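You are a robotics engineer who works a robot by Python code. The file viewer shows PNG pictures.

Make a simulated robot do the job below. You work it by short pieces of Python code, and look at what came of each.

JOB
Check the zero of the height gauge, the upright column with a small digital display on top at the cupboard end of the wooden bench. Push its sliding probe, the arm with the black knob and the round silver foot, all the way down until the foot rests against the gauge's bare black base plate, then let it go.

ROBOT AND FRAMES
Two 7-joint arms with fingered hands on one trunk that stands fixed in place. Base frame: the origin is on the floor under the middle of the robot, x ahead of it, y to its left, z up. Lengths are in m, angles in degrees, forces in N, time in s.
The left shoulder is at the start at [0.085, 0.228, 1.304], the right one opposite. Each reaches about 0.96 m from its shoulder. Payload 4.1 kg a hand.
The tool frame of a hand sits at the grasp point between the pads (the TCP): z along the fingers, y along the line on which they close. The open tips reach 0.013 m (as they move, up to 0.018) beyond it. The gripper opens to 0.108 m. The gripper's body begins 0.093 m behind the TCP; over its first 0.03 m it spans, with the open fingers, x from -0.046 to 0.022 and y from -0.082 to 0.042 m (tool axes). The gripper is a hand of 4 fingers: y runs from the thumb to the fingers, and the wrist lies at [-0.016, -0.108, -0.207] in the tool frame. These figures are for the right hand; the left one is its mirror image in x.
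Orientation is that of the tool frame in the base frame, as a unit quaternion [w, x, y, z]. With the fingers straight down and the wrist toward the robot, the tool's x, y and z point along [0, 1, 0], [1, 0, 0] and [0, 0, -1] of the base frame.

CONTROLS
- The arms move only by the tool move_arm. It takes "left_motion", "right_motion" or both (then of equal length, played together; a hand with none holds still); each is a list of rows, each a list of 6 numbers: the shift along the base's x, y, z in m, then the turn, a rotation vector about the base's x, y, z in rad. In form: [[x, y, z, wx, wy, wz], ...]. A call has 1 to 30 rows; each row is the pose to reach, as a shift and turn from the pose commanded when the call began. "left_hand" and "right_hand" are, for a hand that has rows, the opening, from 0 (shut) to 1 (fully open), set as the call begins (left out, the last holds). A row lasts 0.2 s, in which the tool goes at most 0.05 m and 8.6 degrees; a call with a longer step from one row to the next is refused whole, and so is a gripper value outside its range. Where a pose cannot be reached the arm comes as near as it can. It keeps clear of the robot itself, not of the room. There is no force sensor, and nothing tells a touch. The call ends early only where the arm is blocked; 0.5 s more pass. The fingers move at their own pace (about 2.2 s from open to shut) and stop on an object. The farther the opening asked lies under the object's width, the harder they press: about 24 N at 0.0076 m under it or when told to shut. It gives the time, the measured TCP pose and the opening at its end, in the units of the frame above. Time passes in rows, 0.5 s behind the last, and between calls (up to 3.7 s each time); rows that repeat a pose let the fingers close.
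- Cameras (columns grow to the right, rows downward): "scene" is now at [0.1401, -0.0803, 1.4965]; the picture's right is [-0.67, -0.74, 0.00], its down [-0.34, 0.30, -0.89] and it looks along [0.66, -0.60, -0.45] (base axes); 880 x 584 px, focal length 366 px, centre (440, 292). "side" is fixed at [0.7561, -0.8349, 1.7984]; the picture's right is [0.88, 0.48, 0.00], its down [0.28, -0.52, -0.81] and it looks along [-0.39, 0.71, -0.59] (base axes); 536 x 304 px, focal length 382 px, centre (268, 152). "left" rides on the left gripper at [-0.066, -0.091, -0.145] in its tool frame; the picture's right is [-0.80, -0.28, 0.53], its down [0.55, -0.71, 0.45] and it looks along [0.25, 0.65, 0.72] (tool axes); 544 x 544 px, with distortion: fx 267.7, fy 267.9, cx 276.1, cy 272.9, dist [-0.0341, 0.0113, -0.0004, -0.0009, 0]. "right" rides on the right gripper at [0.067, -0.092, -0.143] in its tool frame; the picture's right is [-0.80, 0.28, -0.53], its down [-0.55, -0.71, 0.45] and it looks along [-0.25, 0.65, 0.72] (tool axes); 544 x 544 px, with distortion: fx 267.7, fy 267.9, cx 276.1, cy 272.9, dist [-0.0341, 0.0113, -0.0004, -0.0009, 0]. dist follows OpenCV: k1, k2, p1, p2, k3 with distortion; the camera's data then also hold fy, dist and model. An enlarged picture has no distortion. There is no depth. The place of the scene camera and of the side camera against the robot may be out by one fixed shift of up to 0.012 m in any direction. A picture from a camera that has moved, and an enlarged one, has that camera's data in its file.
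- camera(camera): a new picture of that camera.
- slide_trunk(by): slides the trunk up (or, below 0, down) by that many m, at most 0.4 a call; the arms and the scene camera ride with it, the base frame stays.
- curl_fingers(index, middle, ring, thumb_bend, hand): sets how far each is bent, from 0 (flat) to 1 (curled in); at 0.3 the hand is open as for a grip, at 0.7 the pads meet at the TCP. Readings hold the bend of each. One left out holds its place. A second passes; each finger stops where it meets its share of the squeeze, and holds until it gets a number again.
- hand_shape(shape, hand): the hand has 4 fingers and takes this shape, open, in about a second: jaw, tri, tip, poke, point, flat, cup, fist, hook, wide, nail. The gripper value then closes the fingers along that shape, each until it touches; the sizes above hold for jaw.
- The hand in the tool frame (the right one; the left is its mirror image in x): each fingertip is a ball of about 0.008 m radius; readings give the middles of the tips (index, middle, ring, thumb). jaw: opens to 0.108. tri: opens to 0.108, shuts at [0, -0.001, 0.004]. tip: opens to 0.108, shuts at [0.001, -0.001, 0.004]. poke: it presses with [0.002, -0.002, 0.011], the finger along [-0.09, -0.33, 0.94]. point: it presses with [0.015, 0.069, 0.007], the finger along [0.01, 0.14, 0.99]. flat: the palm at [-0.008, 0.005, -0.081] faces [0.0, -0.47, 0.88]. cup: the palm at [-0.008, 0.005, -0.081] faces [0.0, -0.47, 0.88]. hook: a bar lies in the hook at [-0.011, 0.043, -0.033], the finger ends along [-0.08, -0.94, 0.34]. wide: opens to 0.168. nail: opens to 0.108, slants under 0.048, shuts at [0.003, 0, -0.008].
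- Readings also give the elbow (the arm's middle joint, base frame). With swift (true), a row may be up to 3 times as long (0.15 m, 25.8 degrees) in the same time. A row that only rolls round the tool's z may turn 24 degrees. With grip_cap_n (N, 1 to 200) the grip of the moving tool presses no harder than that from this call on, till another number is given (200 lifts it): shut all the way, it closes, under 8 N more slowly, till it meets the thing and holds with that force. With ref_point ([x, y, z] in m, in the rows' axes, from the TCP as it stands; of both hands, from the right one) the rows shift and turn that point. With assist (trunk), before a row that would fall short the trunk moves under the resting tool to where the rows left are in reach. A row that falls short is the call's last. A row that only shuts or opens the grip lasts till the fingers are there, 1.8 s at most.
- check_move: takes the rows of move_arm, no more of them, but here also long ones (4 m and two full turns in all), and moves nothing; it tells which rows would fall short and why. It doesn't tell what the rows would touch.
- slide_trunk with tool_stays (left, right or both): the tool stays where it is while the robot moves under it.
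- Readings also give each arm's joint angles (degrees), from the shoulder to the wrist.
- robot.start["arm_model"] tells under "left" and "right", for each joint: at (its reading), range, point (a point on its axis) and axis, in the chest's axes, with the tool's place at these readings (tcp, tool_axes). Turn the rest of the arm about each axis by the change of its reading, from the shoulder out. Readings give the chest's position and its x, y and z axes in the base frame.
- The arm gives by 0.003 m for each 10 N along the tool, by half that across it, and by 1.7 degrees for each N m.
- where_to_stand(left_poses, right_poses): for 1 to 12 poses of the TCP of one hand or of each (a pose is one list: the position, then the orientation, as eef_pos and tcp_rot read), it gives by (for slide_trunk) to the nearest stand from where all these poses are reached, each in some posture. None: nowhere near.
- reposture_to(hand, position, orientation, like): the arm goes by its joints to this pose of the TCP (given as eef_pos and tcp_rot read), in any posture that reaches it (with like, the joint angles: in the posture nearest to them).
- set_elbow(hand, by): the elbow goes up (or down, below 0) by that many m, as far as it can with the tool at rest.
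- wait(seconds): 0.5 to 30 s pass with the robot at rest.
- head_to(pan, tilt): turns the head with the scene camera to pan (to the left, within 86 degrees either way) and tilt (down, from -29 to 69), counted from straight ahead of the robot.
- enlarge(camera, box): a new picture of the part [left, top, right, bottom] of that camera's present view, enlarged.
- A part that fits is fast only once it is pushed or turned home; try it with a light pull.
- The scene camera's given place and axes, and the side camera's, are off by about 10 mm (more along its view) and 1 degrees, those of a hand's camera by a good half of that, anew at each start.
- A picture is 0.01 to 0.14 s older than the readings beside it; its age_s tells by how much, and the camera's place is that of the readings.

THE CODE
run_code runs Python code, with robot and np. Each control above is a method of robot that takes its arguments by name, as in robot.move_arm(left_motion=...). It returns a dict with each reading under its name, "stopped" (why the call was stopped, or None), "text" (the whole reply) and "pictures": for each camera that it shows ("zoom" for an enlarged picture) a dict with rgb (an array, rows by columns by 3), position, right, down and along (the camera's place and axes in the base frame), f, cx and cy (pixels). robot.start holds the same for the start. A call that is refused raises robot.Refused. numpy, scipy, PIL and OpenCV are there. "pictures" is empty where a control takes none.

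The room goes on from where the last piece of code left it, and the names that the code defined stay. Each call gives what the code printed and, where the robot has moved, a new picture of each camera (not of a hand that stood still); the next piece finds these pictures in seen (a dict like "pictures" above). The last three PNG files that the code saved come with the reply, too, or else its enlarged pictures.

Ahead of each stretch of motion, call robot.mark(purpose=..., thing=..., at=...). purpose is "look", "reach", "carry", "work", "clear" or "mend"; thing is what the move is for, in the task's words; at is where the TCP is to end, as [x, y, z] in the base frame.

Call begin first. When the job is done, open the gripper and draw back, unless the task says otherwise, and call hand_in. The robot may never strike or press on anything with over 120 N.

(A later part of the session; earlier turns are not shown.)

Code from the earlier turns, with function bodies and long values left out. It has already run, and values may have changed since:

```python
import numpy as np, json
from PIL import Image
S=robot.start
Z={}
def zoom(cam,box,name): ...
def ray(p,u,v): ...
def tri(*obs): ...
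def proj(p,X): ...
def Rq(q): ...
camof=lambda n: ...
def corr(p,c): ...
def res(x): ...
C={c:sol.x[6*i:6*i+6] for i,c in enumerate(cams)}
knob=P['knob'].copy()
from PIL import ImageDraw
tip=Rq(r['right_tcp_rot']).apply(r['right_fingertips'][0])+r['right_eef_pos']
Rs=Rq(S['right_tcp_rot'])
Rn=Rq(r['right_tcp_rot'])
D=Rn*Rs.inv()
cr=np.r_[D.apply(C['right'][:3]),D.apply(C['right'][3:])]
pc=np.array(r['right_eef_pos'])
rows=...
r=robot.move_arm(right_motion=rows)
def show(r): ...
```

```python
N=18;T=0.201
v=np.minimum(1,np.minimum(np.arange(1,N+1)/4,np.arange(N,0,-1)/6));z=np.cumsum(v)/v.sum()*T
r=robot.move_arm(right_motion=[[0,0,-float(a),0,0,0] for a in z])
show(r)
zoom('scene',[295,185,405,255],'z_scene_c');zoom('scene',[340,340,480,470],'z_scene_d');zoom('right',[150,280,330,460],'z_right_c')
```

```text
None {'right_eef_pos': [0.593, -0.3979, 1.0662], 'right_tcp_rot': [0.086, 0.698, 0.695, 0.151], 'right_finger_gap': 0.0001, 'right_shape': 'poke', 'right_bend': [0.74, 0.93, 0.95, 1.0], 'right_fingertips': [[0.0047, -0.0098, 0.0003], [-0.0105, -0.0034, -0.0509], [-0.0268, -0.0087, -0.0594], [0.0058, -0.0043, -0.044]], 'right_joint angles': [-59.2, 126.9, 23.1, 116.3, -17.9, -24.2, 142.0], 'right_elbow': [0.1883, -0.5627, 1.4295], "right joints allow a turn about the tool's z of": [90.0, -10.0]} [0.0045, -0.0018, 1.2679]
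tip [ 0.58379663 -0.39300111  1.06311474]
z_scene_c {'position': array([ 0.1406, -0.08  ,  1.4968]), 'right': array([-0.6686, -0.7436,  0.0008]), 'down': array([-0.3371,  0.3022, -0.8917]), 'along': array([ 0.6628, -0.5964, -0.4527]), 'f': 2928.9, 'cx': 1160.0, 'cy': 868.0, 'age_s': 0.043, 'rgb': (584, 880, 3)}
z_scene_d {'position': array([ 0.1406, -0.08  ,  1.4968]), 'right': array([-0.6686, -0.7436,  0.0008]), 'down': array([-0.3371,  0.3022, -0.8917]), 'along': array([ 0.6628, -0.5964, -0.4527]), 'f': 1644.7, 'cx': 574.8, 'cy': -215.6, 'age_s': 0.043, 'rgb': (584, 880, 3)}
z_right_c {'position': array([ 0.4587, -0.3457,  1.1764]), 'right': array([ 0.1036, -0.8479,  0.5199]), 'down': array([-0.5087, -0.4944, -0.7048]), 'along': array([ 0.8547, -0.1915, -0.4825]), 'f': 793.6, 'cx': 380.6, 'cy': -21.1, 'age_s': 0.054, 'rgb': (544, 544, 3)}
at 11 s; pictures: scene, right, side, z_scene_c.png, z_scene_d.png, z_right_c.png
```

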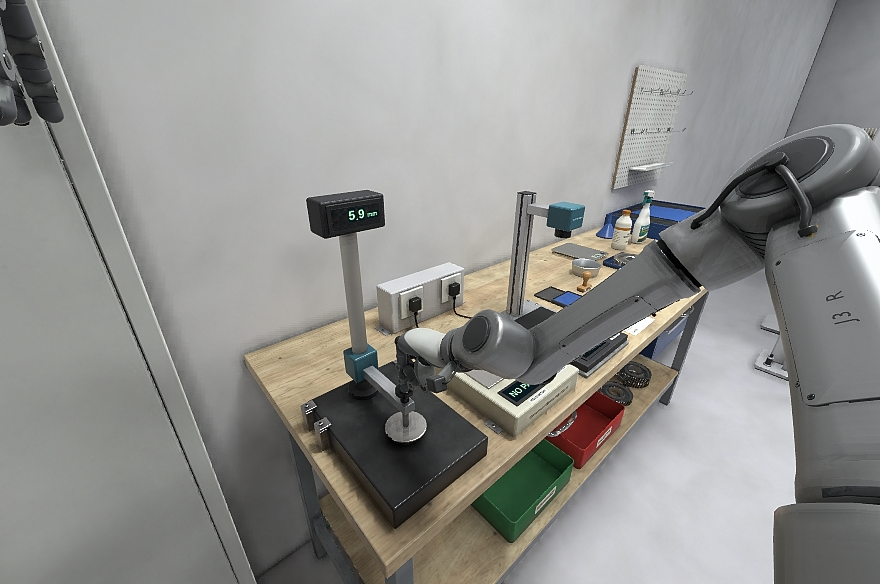

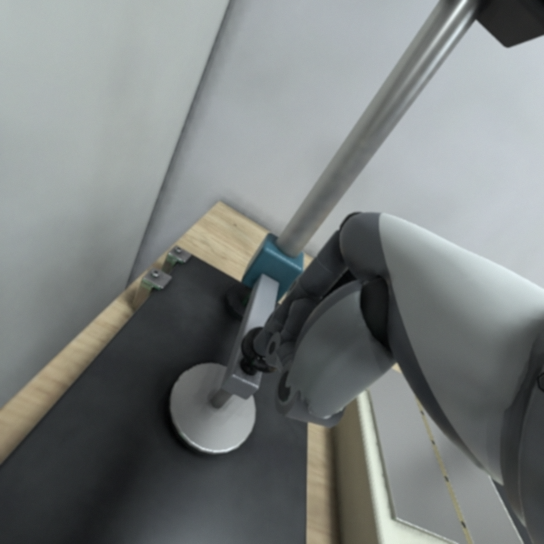

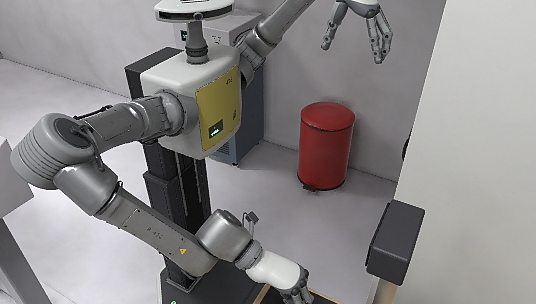

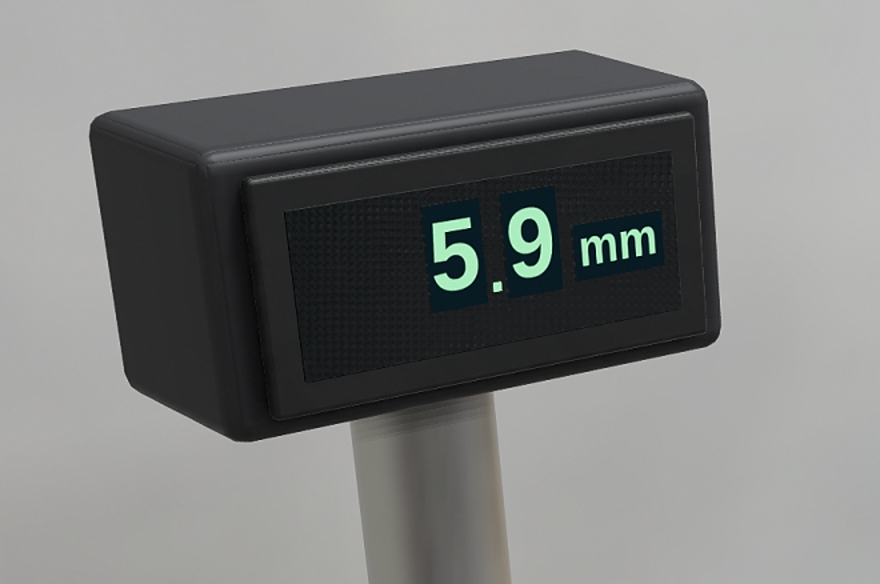

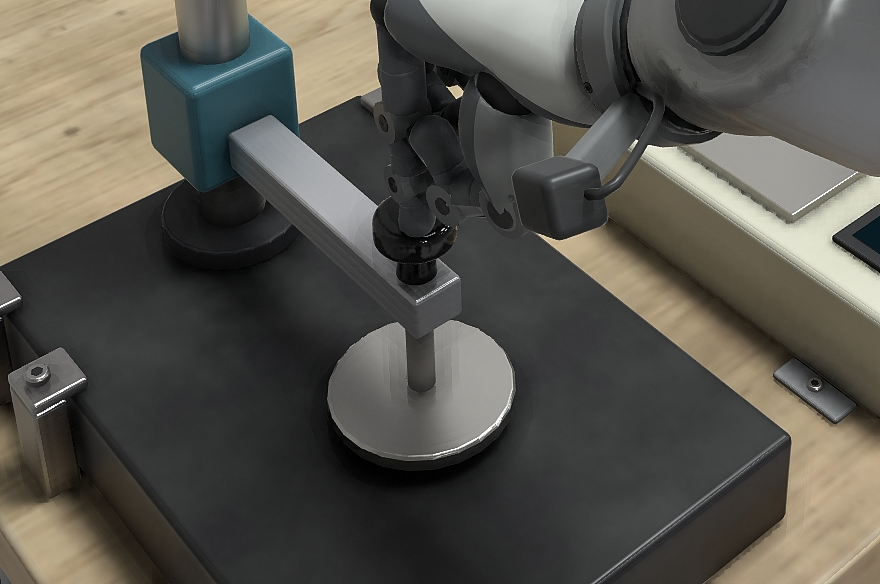

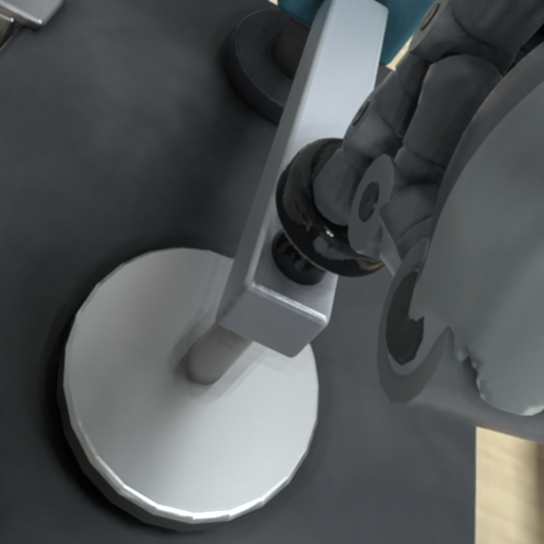

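```python
r=robot.move_arm(right_motion=[[0,0,-a,0,0,0] for a in (0.003,0.0055,0.0075,0.0085)])
show(r)
zoom('scene',[295,185,405,255],'z_scene_c');zoom('scene',[340,340,480,470],'z_scene_d');zoom('right',[150,280,330,460],'z_right_c')
```

```text
None {'right_eef_pos': [0.593, -0.4, 1.0576], 'right_tcp_rot': [0.086, 0.698, 0.695, 0.151], 'right_finger_gap': 0.0001, 'right_shape': 'poke', 'right_bend': [0.74, 0.93, 0.95, 1.0], 'right_fingertips': [[0.0035, -0.0067, 0.0], [-0.0105, -0.0034, -0.0509], [-0.0268, -0.0087, -0.0594], [0.0065, -0.0024, -0.0439]], 'right_joint angles': [-60.3, 127.6, 23.0, 115.4, -20.7, -24.4, 145.0], 'right_elbow': [0.1895, -0.5612, 1.4268], "right joints allow a turn about the tool's z of": [90.0, -10.0]} [0.0045, -0.0017, 1.2674]
tip [ 0.58663696 -0.39638366  1.05570956]
z_scene_c {'position': array([ 0.1406, -0.0799,  1.4962]), 'right': array([-0.6686, -0.7436,  0.0008]), 'down': array([-0.3371,  0.3021, -0.8917]), 'along': array([ 0.6628, -0.5965, -0.4526]), 'f': 2928.9, 'cx': 1160.0, 'cy': 868.0, 'age_s': 0.028, 'rgb': (584, 880, 3)}
z_scene_d {'position': array([ 0.1406, -0.0799,  1.4962]), 'right': array([-0.6686, -0.7436,  0.0008]), 'down': array([-0.3371,  0.3021, -0.8917]), 'along': array([ 0.6628, -0.5965, -0.4526]), 'f': 1644.7, 'cx': 574.8, 'cy': -215.6, 'age_s': 0.028, 'rgb': (584, 880, 3)}
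z_right_c {'position': array([ 0.4573, -0.3468,  1.1674]), 'right': array([ 0.1032, -0.8486,  0.5189]), 'down': array([-0.5104, -0.4929, -0.7046]), 'along': array([ 0.8537, -0.1922, -0.484 ]), 'f': 793.6, 'cx': 380.6, 'cy': -21.1, 'age_s': 0.039, 'rgb': (544, 544, 3)}
at 12 s; pictures: scene, right, side, z_scene_c.png, z_scene_d.png, z_right_c.png
```

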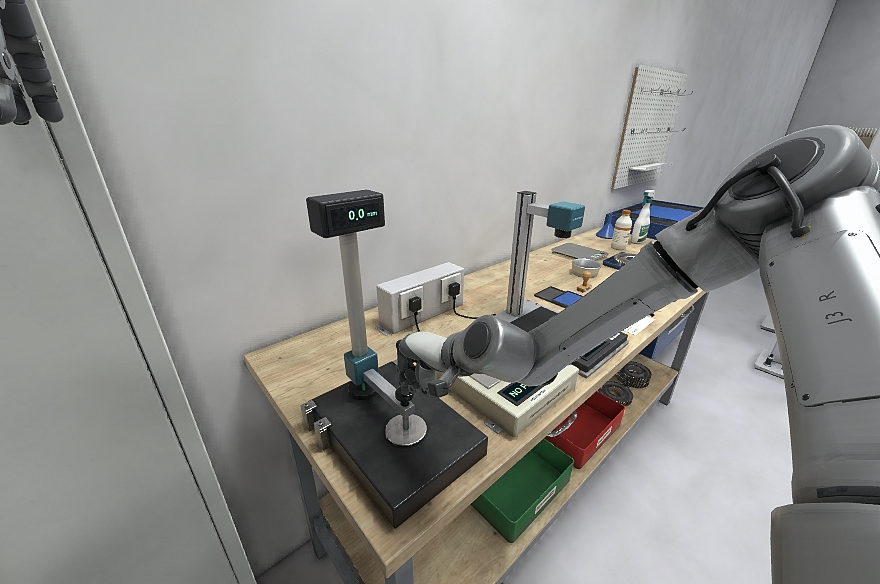

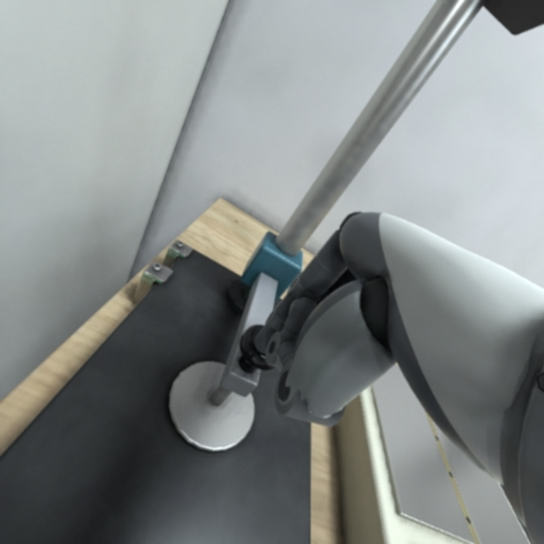

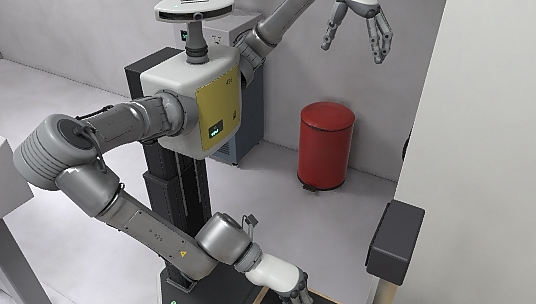

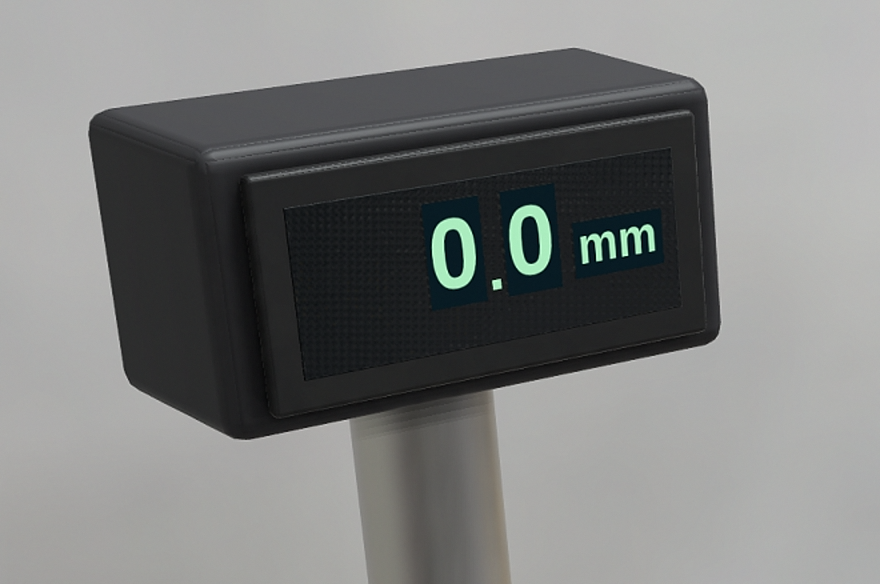

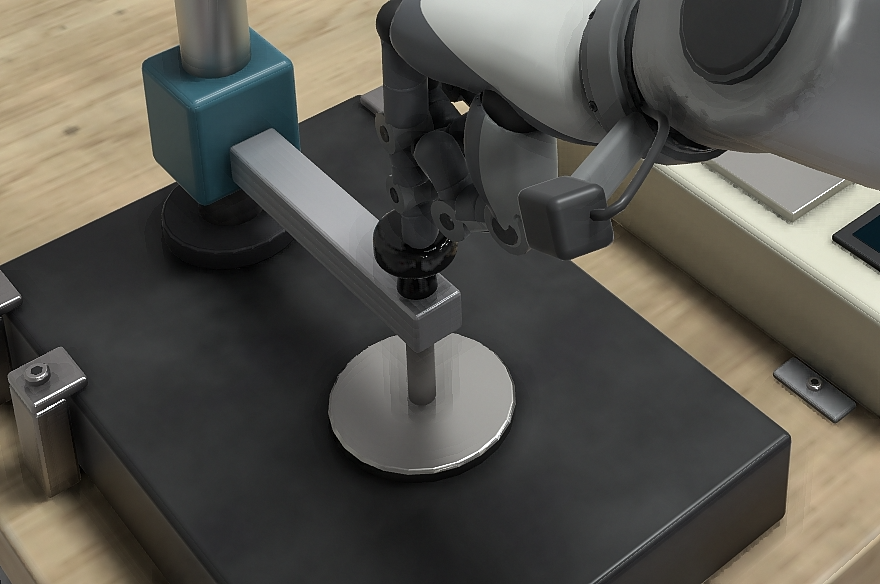

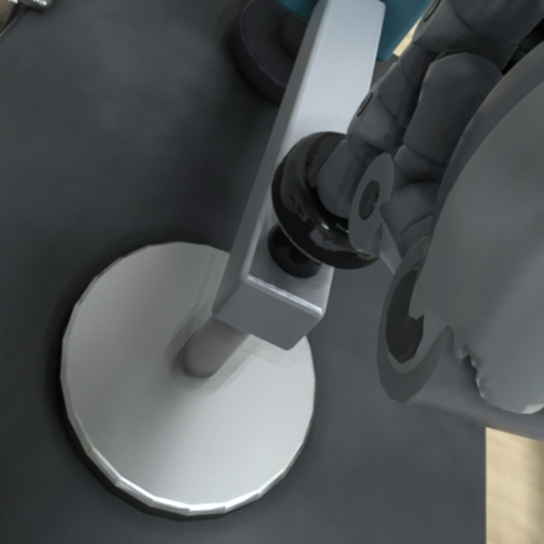

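```python
pc=np.array(r['right_eef_pos'])
robot.mark(purpose="clear",thing="sliding probe of the height gauge",at=[float(pc[0]-0.13),float(pc[1]),float(pc[2]+0.17)])
r=robot.move_arm(right_motion=[[0,0,a,0,0,0] for a in (0.002,0.008,0.02,0.035)])
show(r)
zoom('scene',[295,185,405,255],'z_scene_c');zoom('scene',[340,330,480,460],'z_scene_d')
```

```text
None {'right_eef_pos': [0.5915, -0.4014, 1.0927], 'right_tcp_rot': [0.086, 0.696, 0.696, 0.152], 'right_finger_gap': 0.0001, 'right_shape': 'poke', 'right_bend': [0.72, 0.93, 0.95, 1.0], 'right_fingertips': [[0.0024, -0.0051, 0.0006], [-0.0105, -0.0034, -0.0509], [-0.0268, -0.0087, -0.0594], [0.0059, -0.0036, -0.0444]], 'right_joint angles': [-48.8, 126.1, 15.8, 118.4, -12.6, -22.2, 137.8], 'right_elbow': [0.1747, -0.5633, 1.4433], "right joints allow a turn about the tool's z of": [100.0, -10.0]} [0.0026, -0.0024, 1.2684]
tip [ 0.58685026 -0.39887514  1.09066653]
z_scene_c {'position': array([ 0.14  , -0.08  ,  1.4963]), 'right': array([-6.686e-01, -7.436e-01,  5.000e-04]), 'down': array([-0.3367,  0.3021, -0.8918]), 'along': array([ 0.663 , -0.5965, -0.4524]), 'f': 2928.9, 'cx': 1160.0, 'cy': 868.0, 'age_s': 0.046, 'rgb': (584, 880, 3)}
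z_scene_d {'position': array([ 0.14  , -0.08  ,  1.4963]), 'right': array([-6.686e-01, -7.436e-01,  5.000e-04]), 'down': array([-0.3367,  0.3021, -0.8918]), 'along': array([ 0.663 , -0.5965, -0.4524]), 'f': 1644.7, 'cx': 574.8, 'cy': -170.7, 'age_s': 0.046, 'rgb': (584, 880, 3)}
at 13 s; pictures: scene, right, side, z_scene_c.png, z_scene_d.png
```

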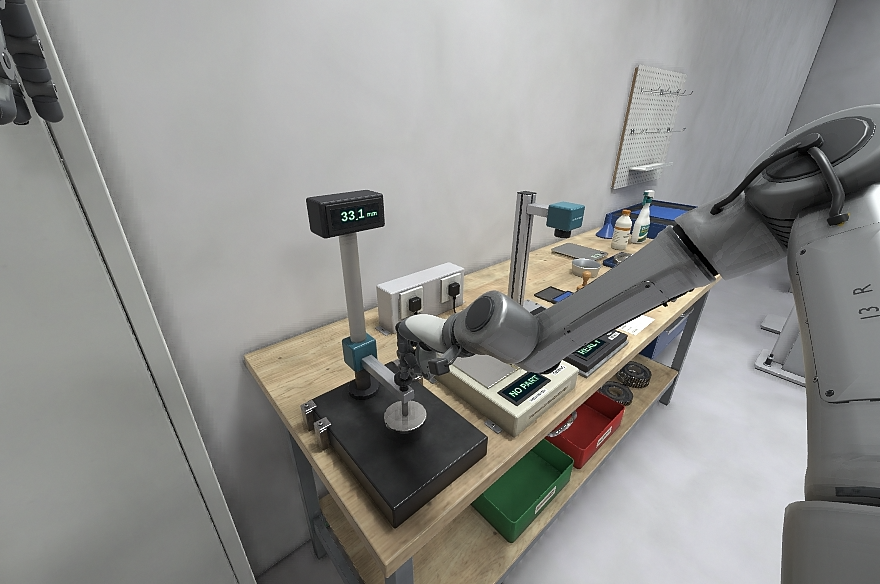

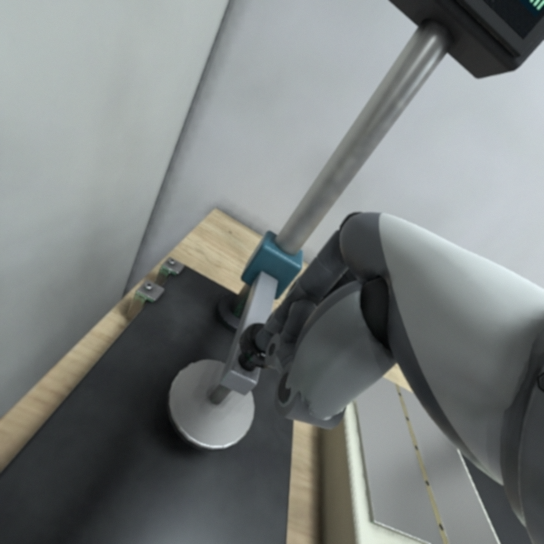

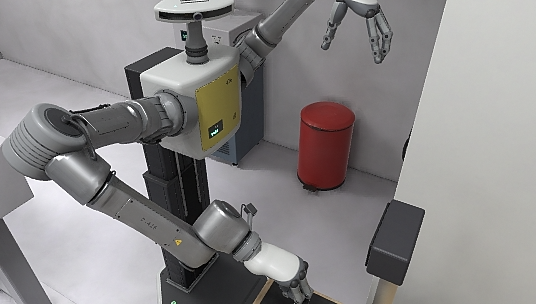

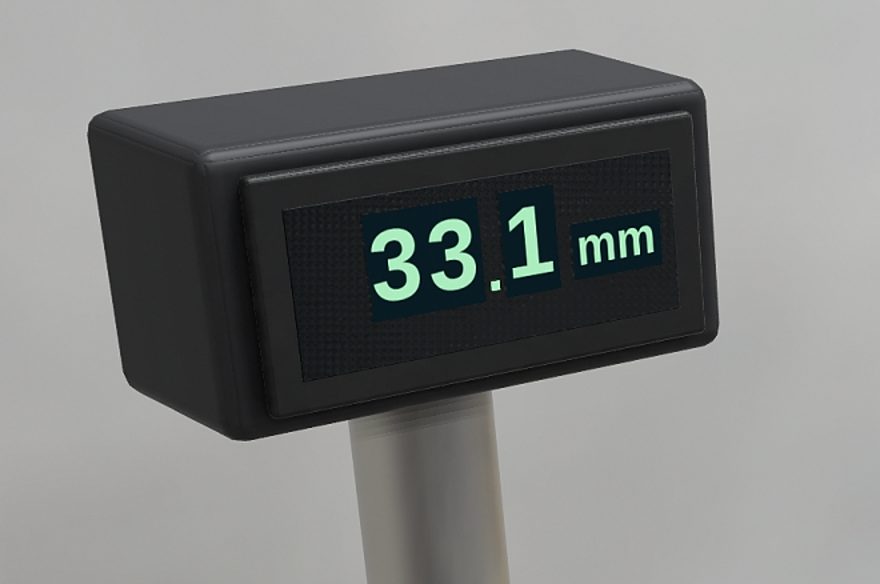

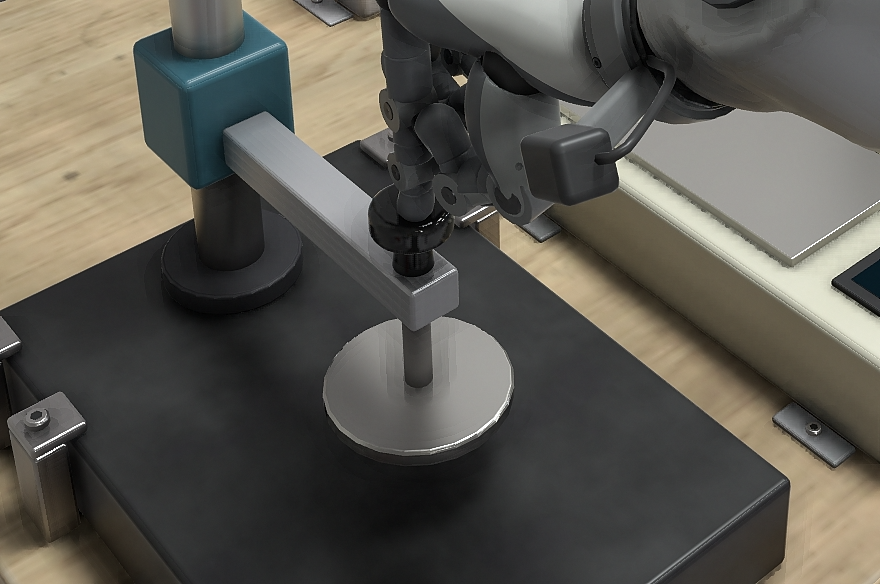

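```python
pc=np.array(r['right_eef_pos'])
robot.mark(purpose="clear",thing="sliding probe of the height gauge",at=[float(pc[0]-0.10),float(pc[1]),float(pc[2]+0.28)])
dz=[0.005,0.015,0.03,0.048,0.066,0.084,0.102,0.12,0.138,0.154,0.168,0.18,0.191,0.204]
rows=[[0.002*min(1,a/0.18),0.001*min(1,a/0.18),a,0,0,0] for a in dz]
rows+=[[-0.002,0.001,0.222,0,0,0],[-0.017,0.001,0.242,0,0,0],[-0.042,0,0.259,0,0,0],[-0.07,0,0.271,0,0,0],[-0.091,0,0.278,0,0,0],[-0.10,0,0.28,0,0,0]]
r=robot.move_arm(right_motion=rows)
show(r)
if r['stopped'] is None and r['right_eef_pos'][2]>1.35:
    r=robot.hand_shape(shape="jaw",hand="right")
    show(r)
zoom('scene',[280,180,500,400],'z_scene_e')
```

```text
None {'right_eef_pos': [0.4916, -0.402, 1.373], 'right_tcp_rot': [0.087, 0.698, 0.695, 0.152], 'right_finger_gap': 0.0001, 'right_shape': 'poke', 'right_bend': [0.71, 0.93, 0.95, 1.0], 'right_fingertips': [[0.0025, 0.0007, 0.0042], [-0.0105, -0.0034, -0.0509], [-0.0268, -0.0087, -0.0594], [0.0062, -0.0032, -0.0443]], 'right_joint angles': [30.5, 147.1, -33.9, 117.8, -28.3, 21.5, 171.6], 'right_elbow': [-0.0149, -0.4678, 1.5643], "right joints allow a turn about the tool's z of": [0.0, -140.0]} [0.0027, -0.0027, 1.268]
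tip [ 0.49362953 -0.39914743  1.36951807]
None {'right_eef_pos': [0.4915, -0.4017, 1.3731], 'right_tcp_rot': [0.086, 0.697, 0.695, 0.15], 'right_finger_gap': 0.1053, 'right_shape': 'jaw', 'right_bend': [0.33, 0.33, 0.35, 0.29], 'right_fingertips': [[0.0068, 0.0549, 0.0062], [-0.0103, 0.0561, 0.0049], [-0.0286, 0.0563, 0.001], [-0.0062, -0.0582, 0.0035]], 'right_joint angles': [30.5, 147.1, -33.8, 117.7, -28.2, 21.7, 171.6], 'right_elbow': [-0.0149, -0.4678, 1.5643]} [0.0027, -0.0025, 1.268]
tip [ 0.54529446 -0.3953611   1.38593217]
z_scene_e {'position': array([ 0.1401, -0.08  ,  1.4958]), 'right': array([-6.685e-01, -7.437e-01,  5.000e-04]), 'down': array([-0.3368,  0.3022, -0.8918]), 'along': array([ 0.663 , -0.5964, -0.4525]), 'f': 971.9, 'cx': 572.7, 'cy': 297.3, 'age_s': 0.054, 'rgb': (584, 880, 3)}
at 19 s; pictures: scene, right, side, z_scene_e.png
```

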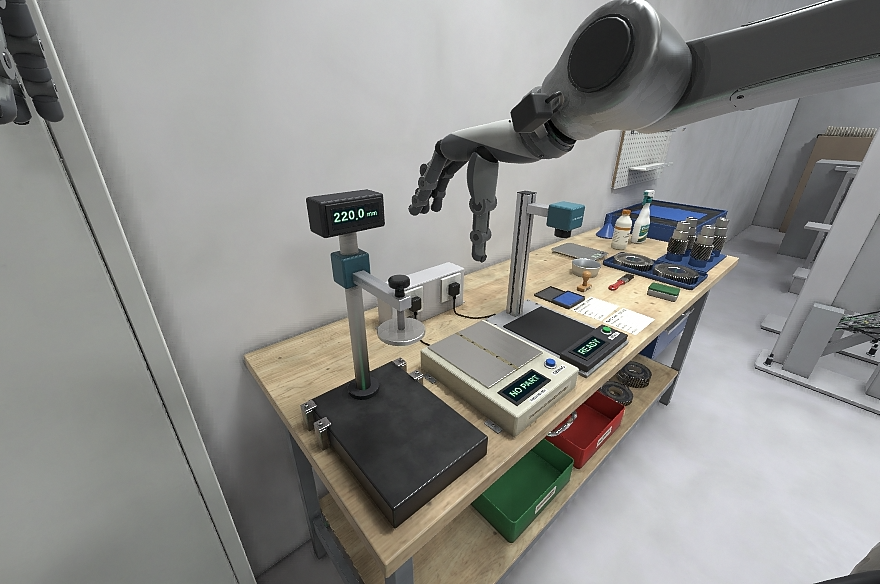

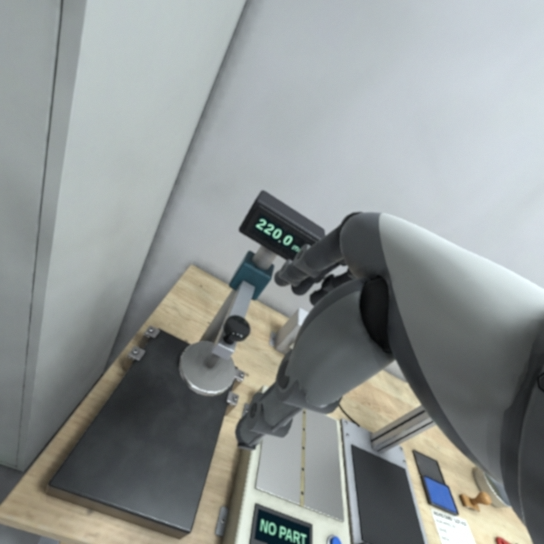

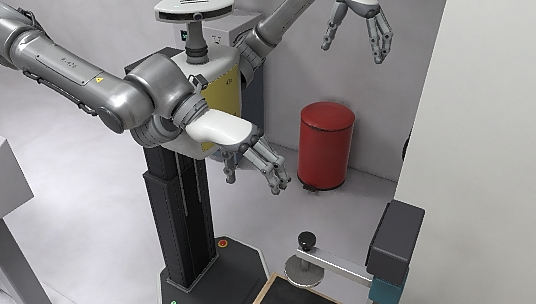

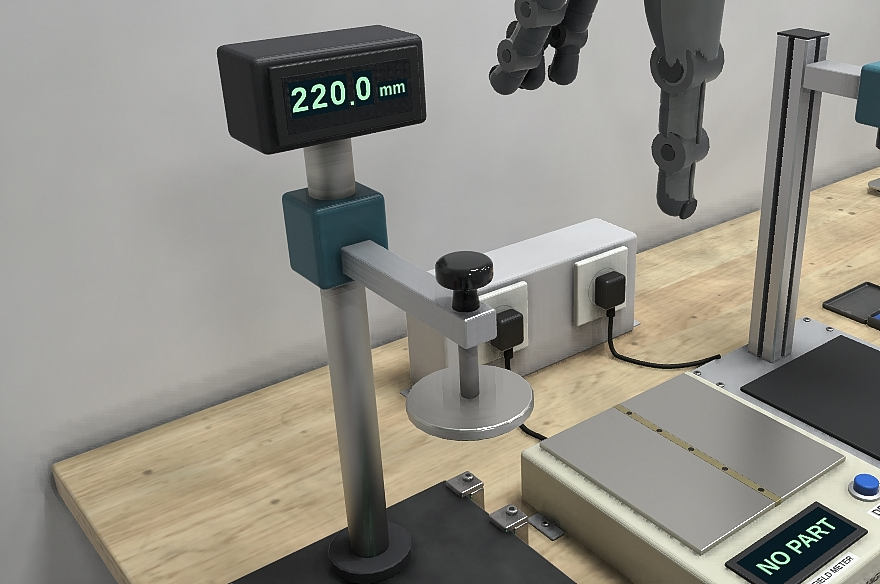

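Request:
hand_in()

```text
Handed in.
```

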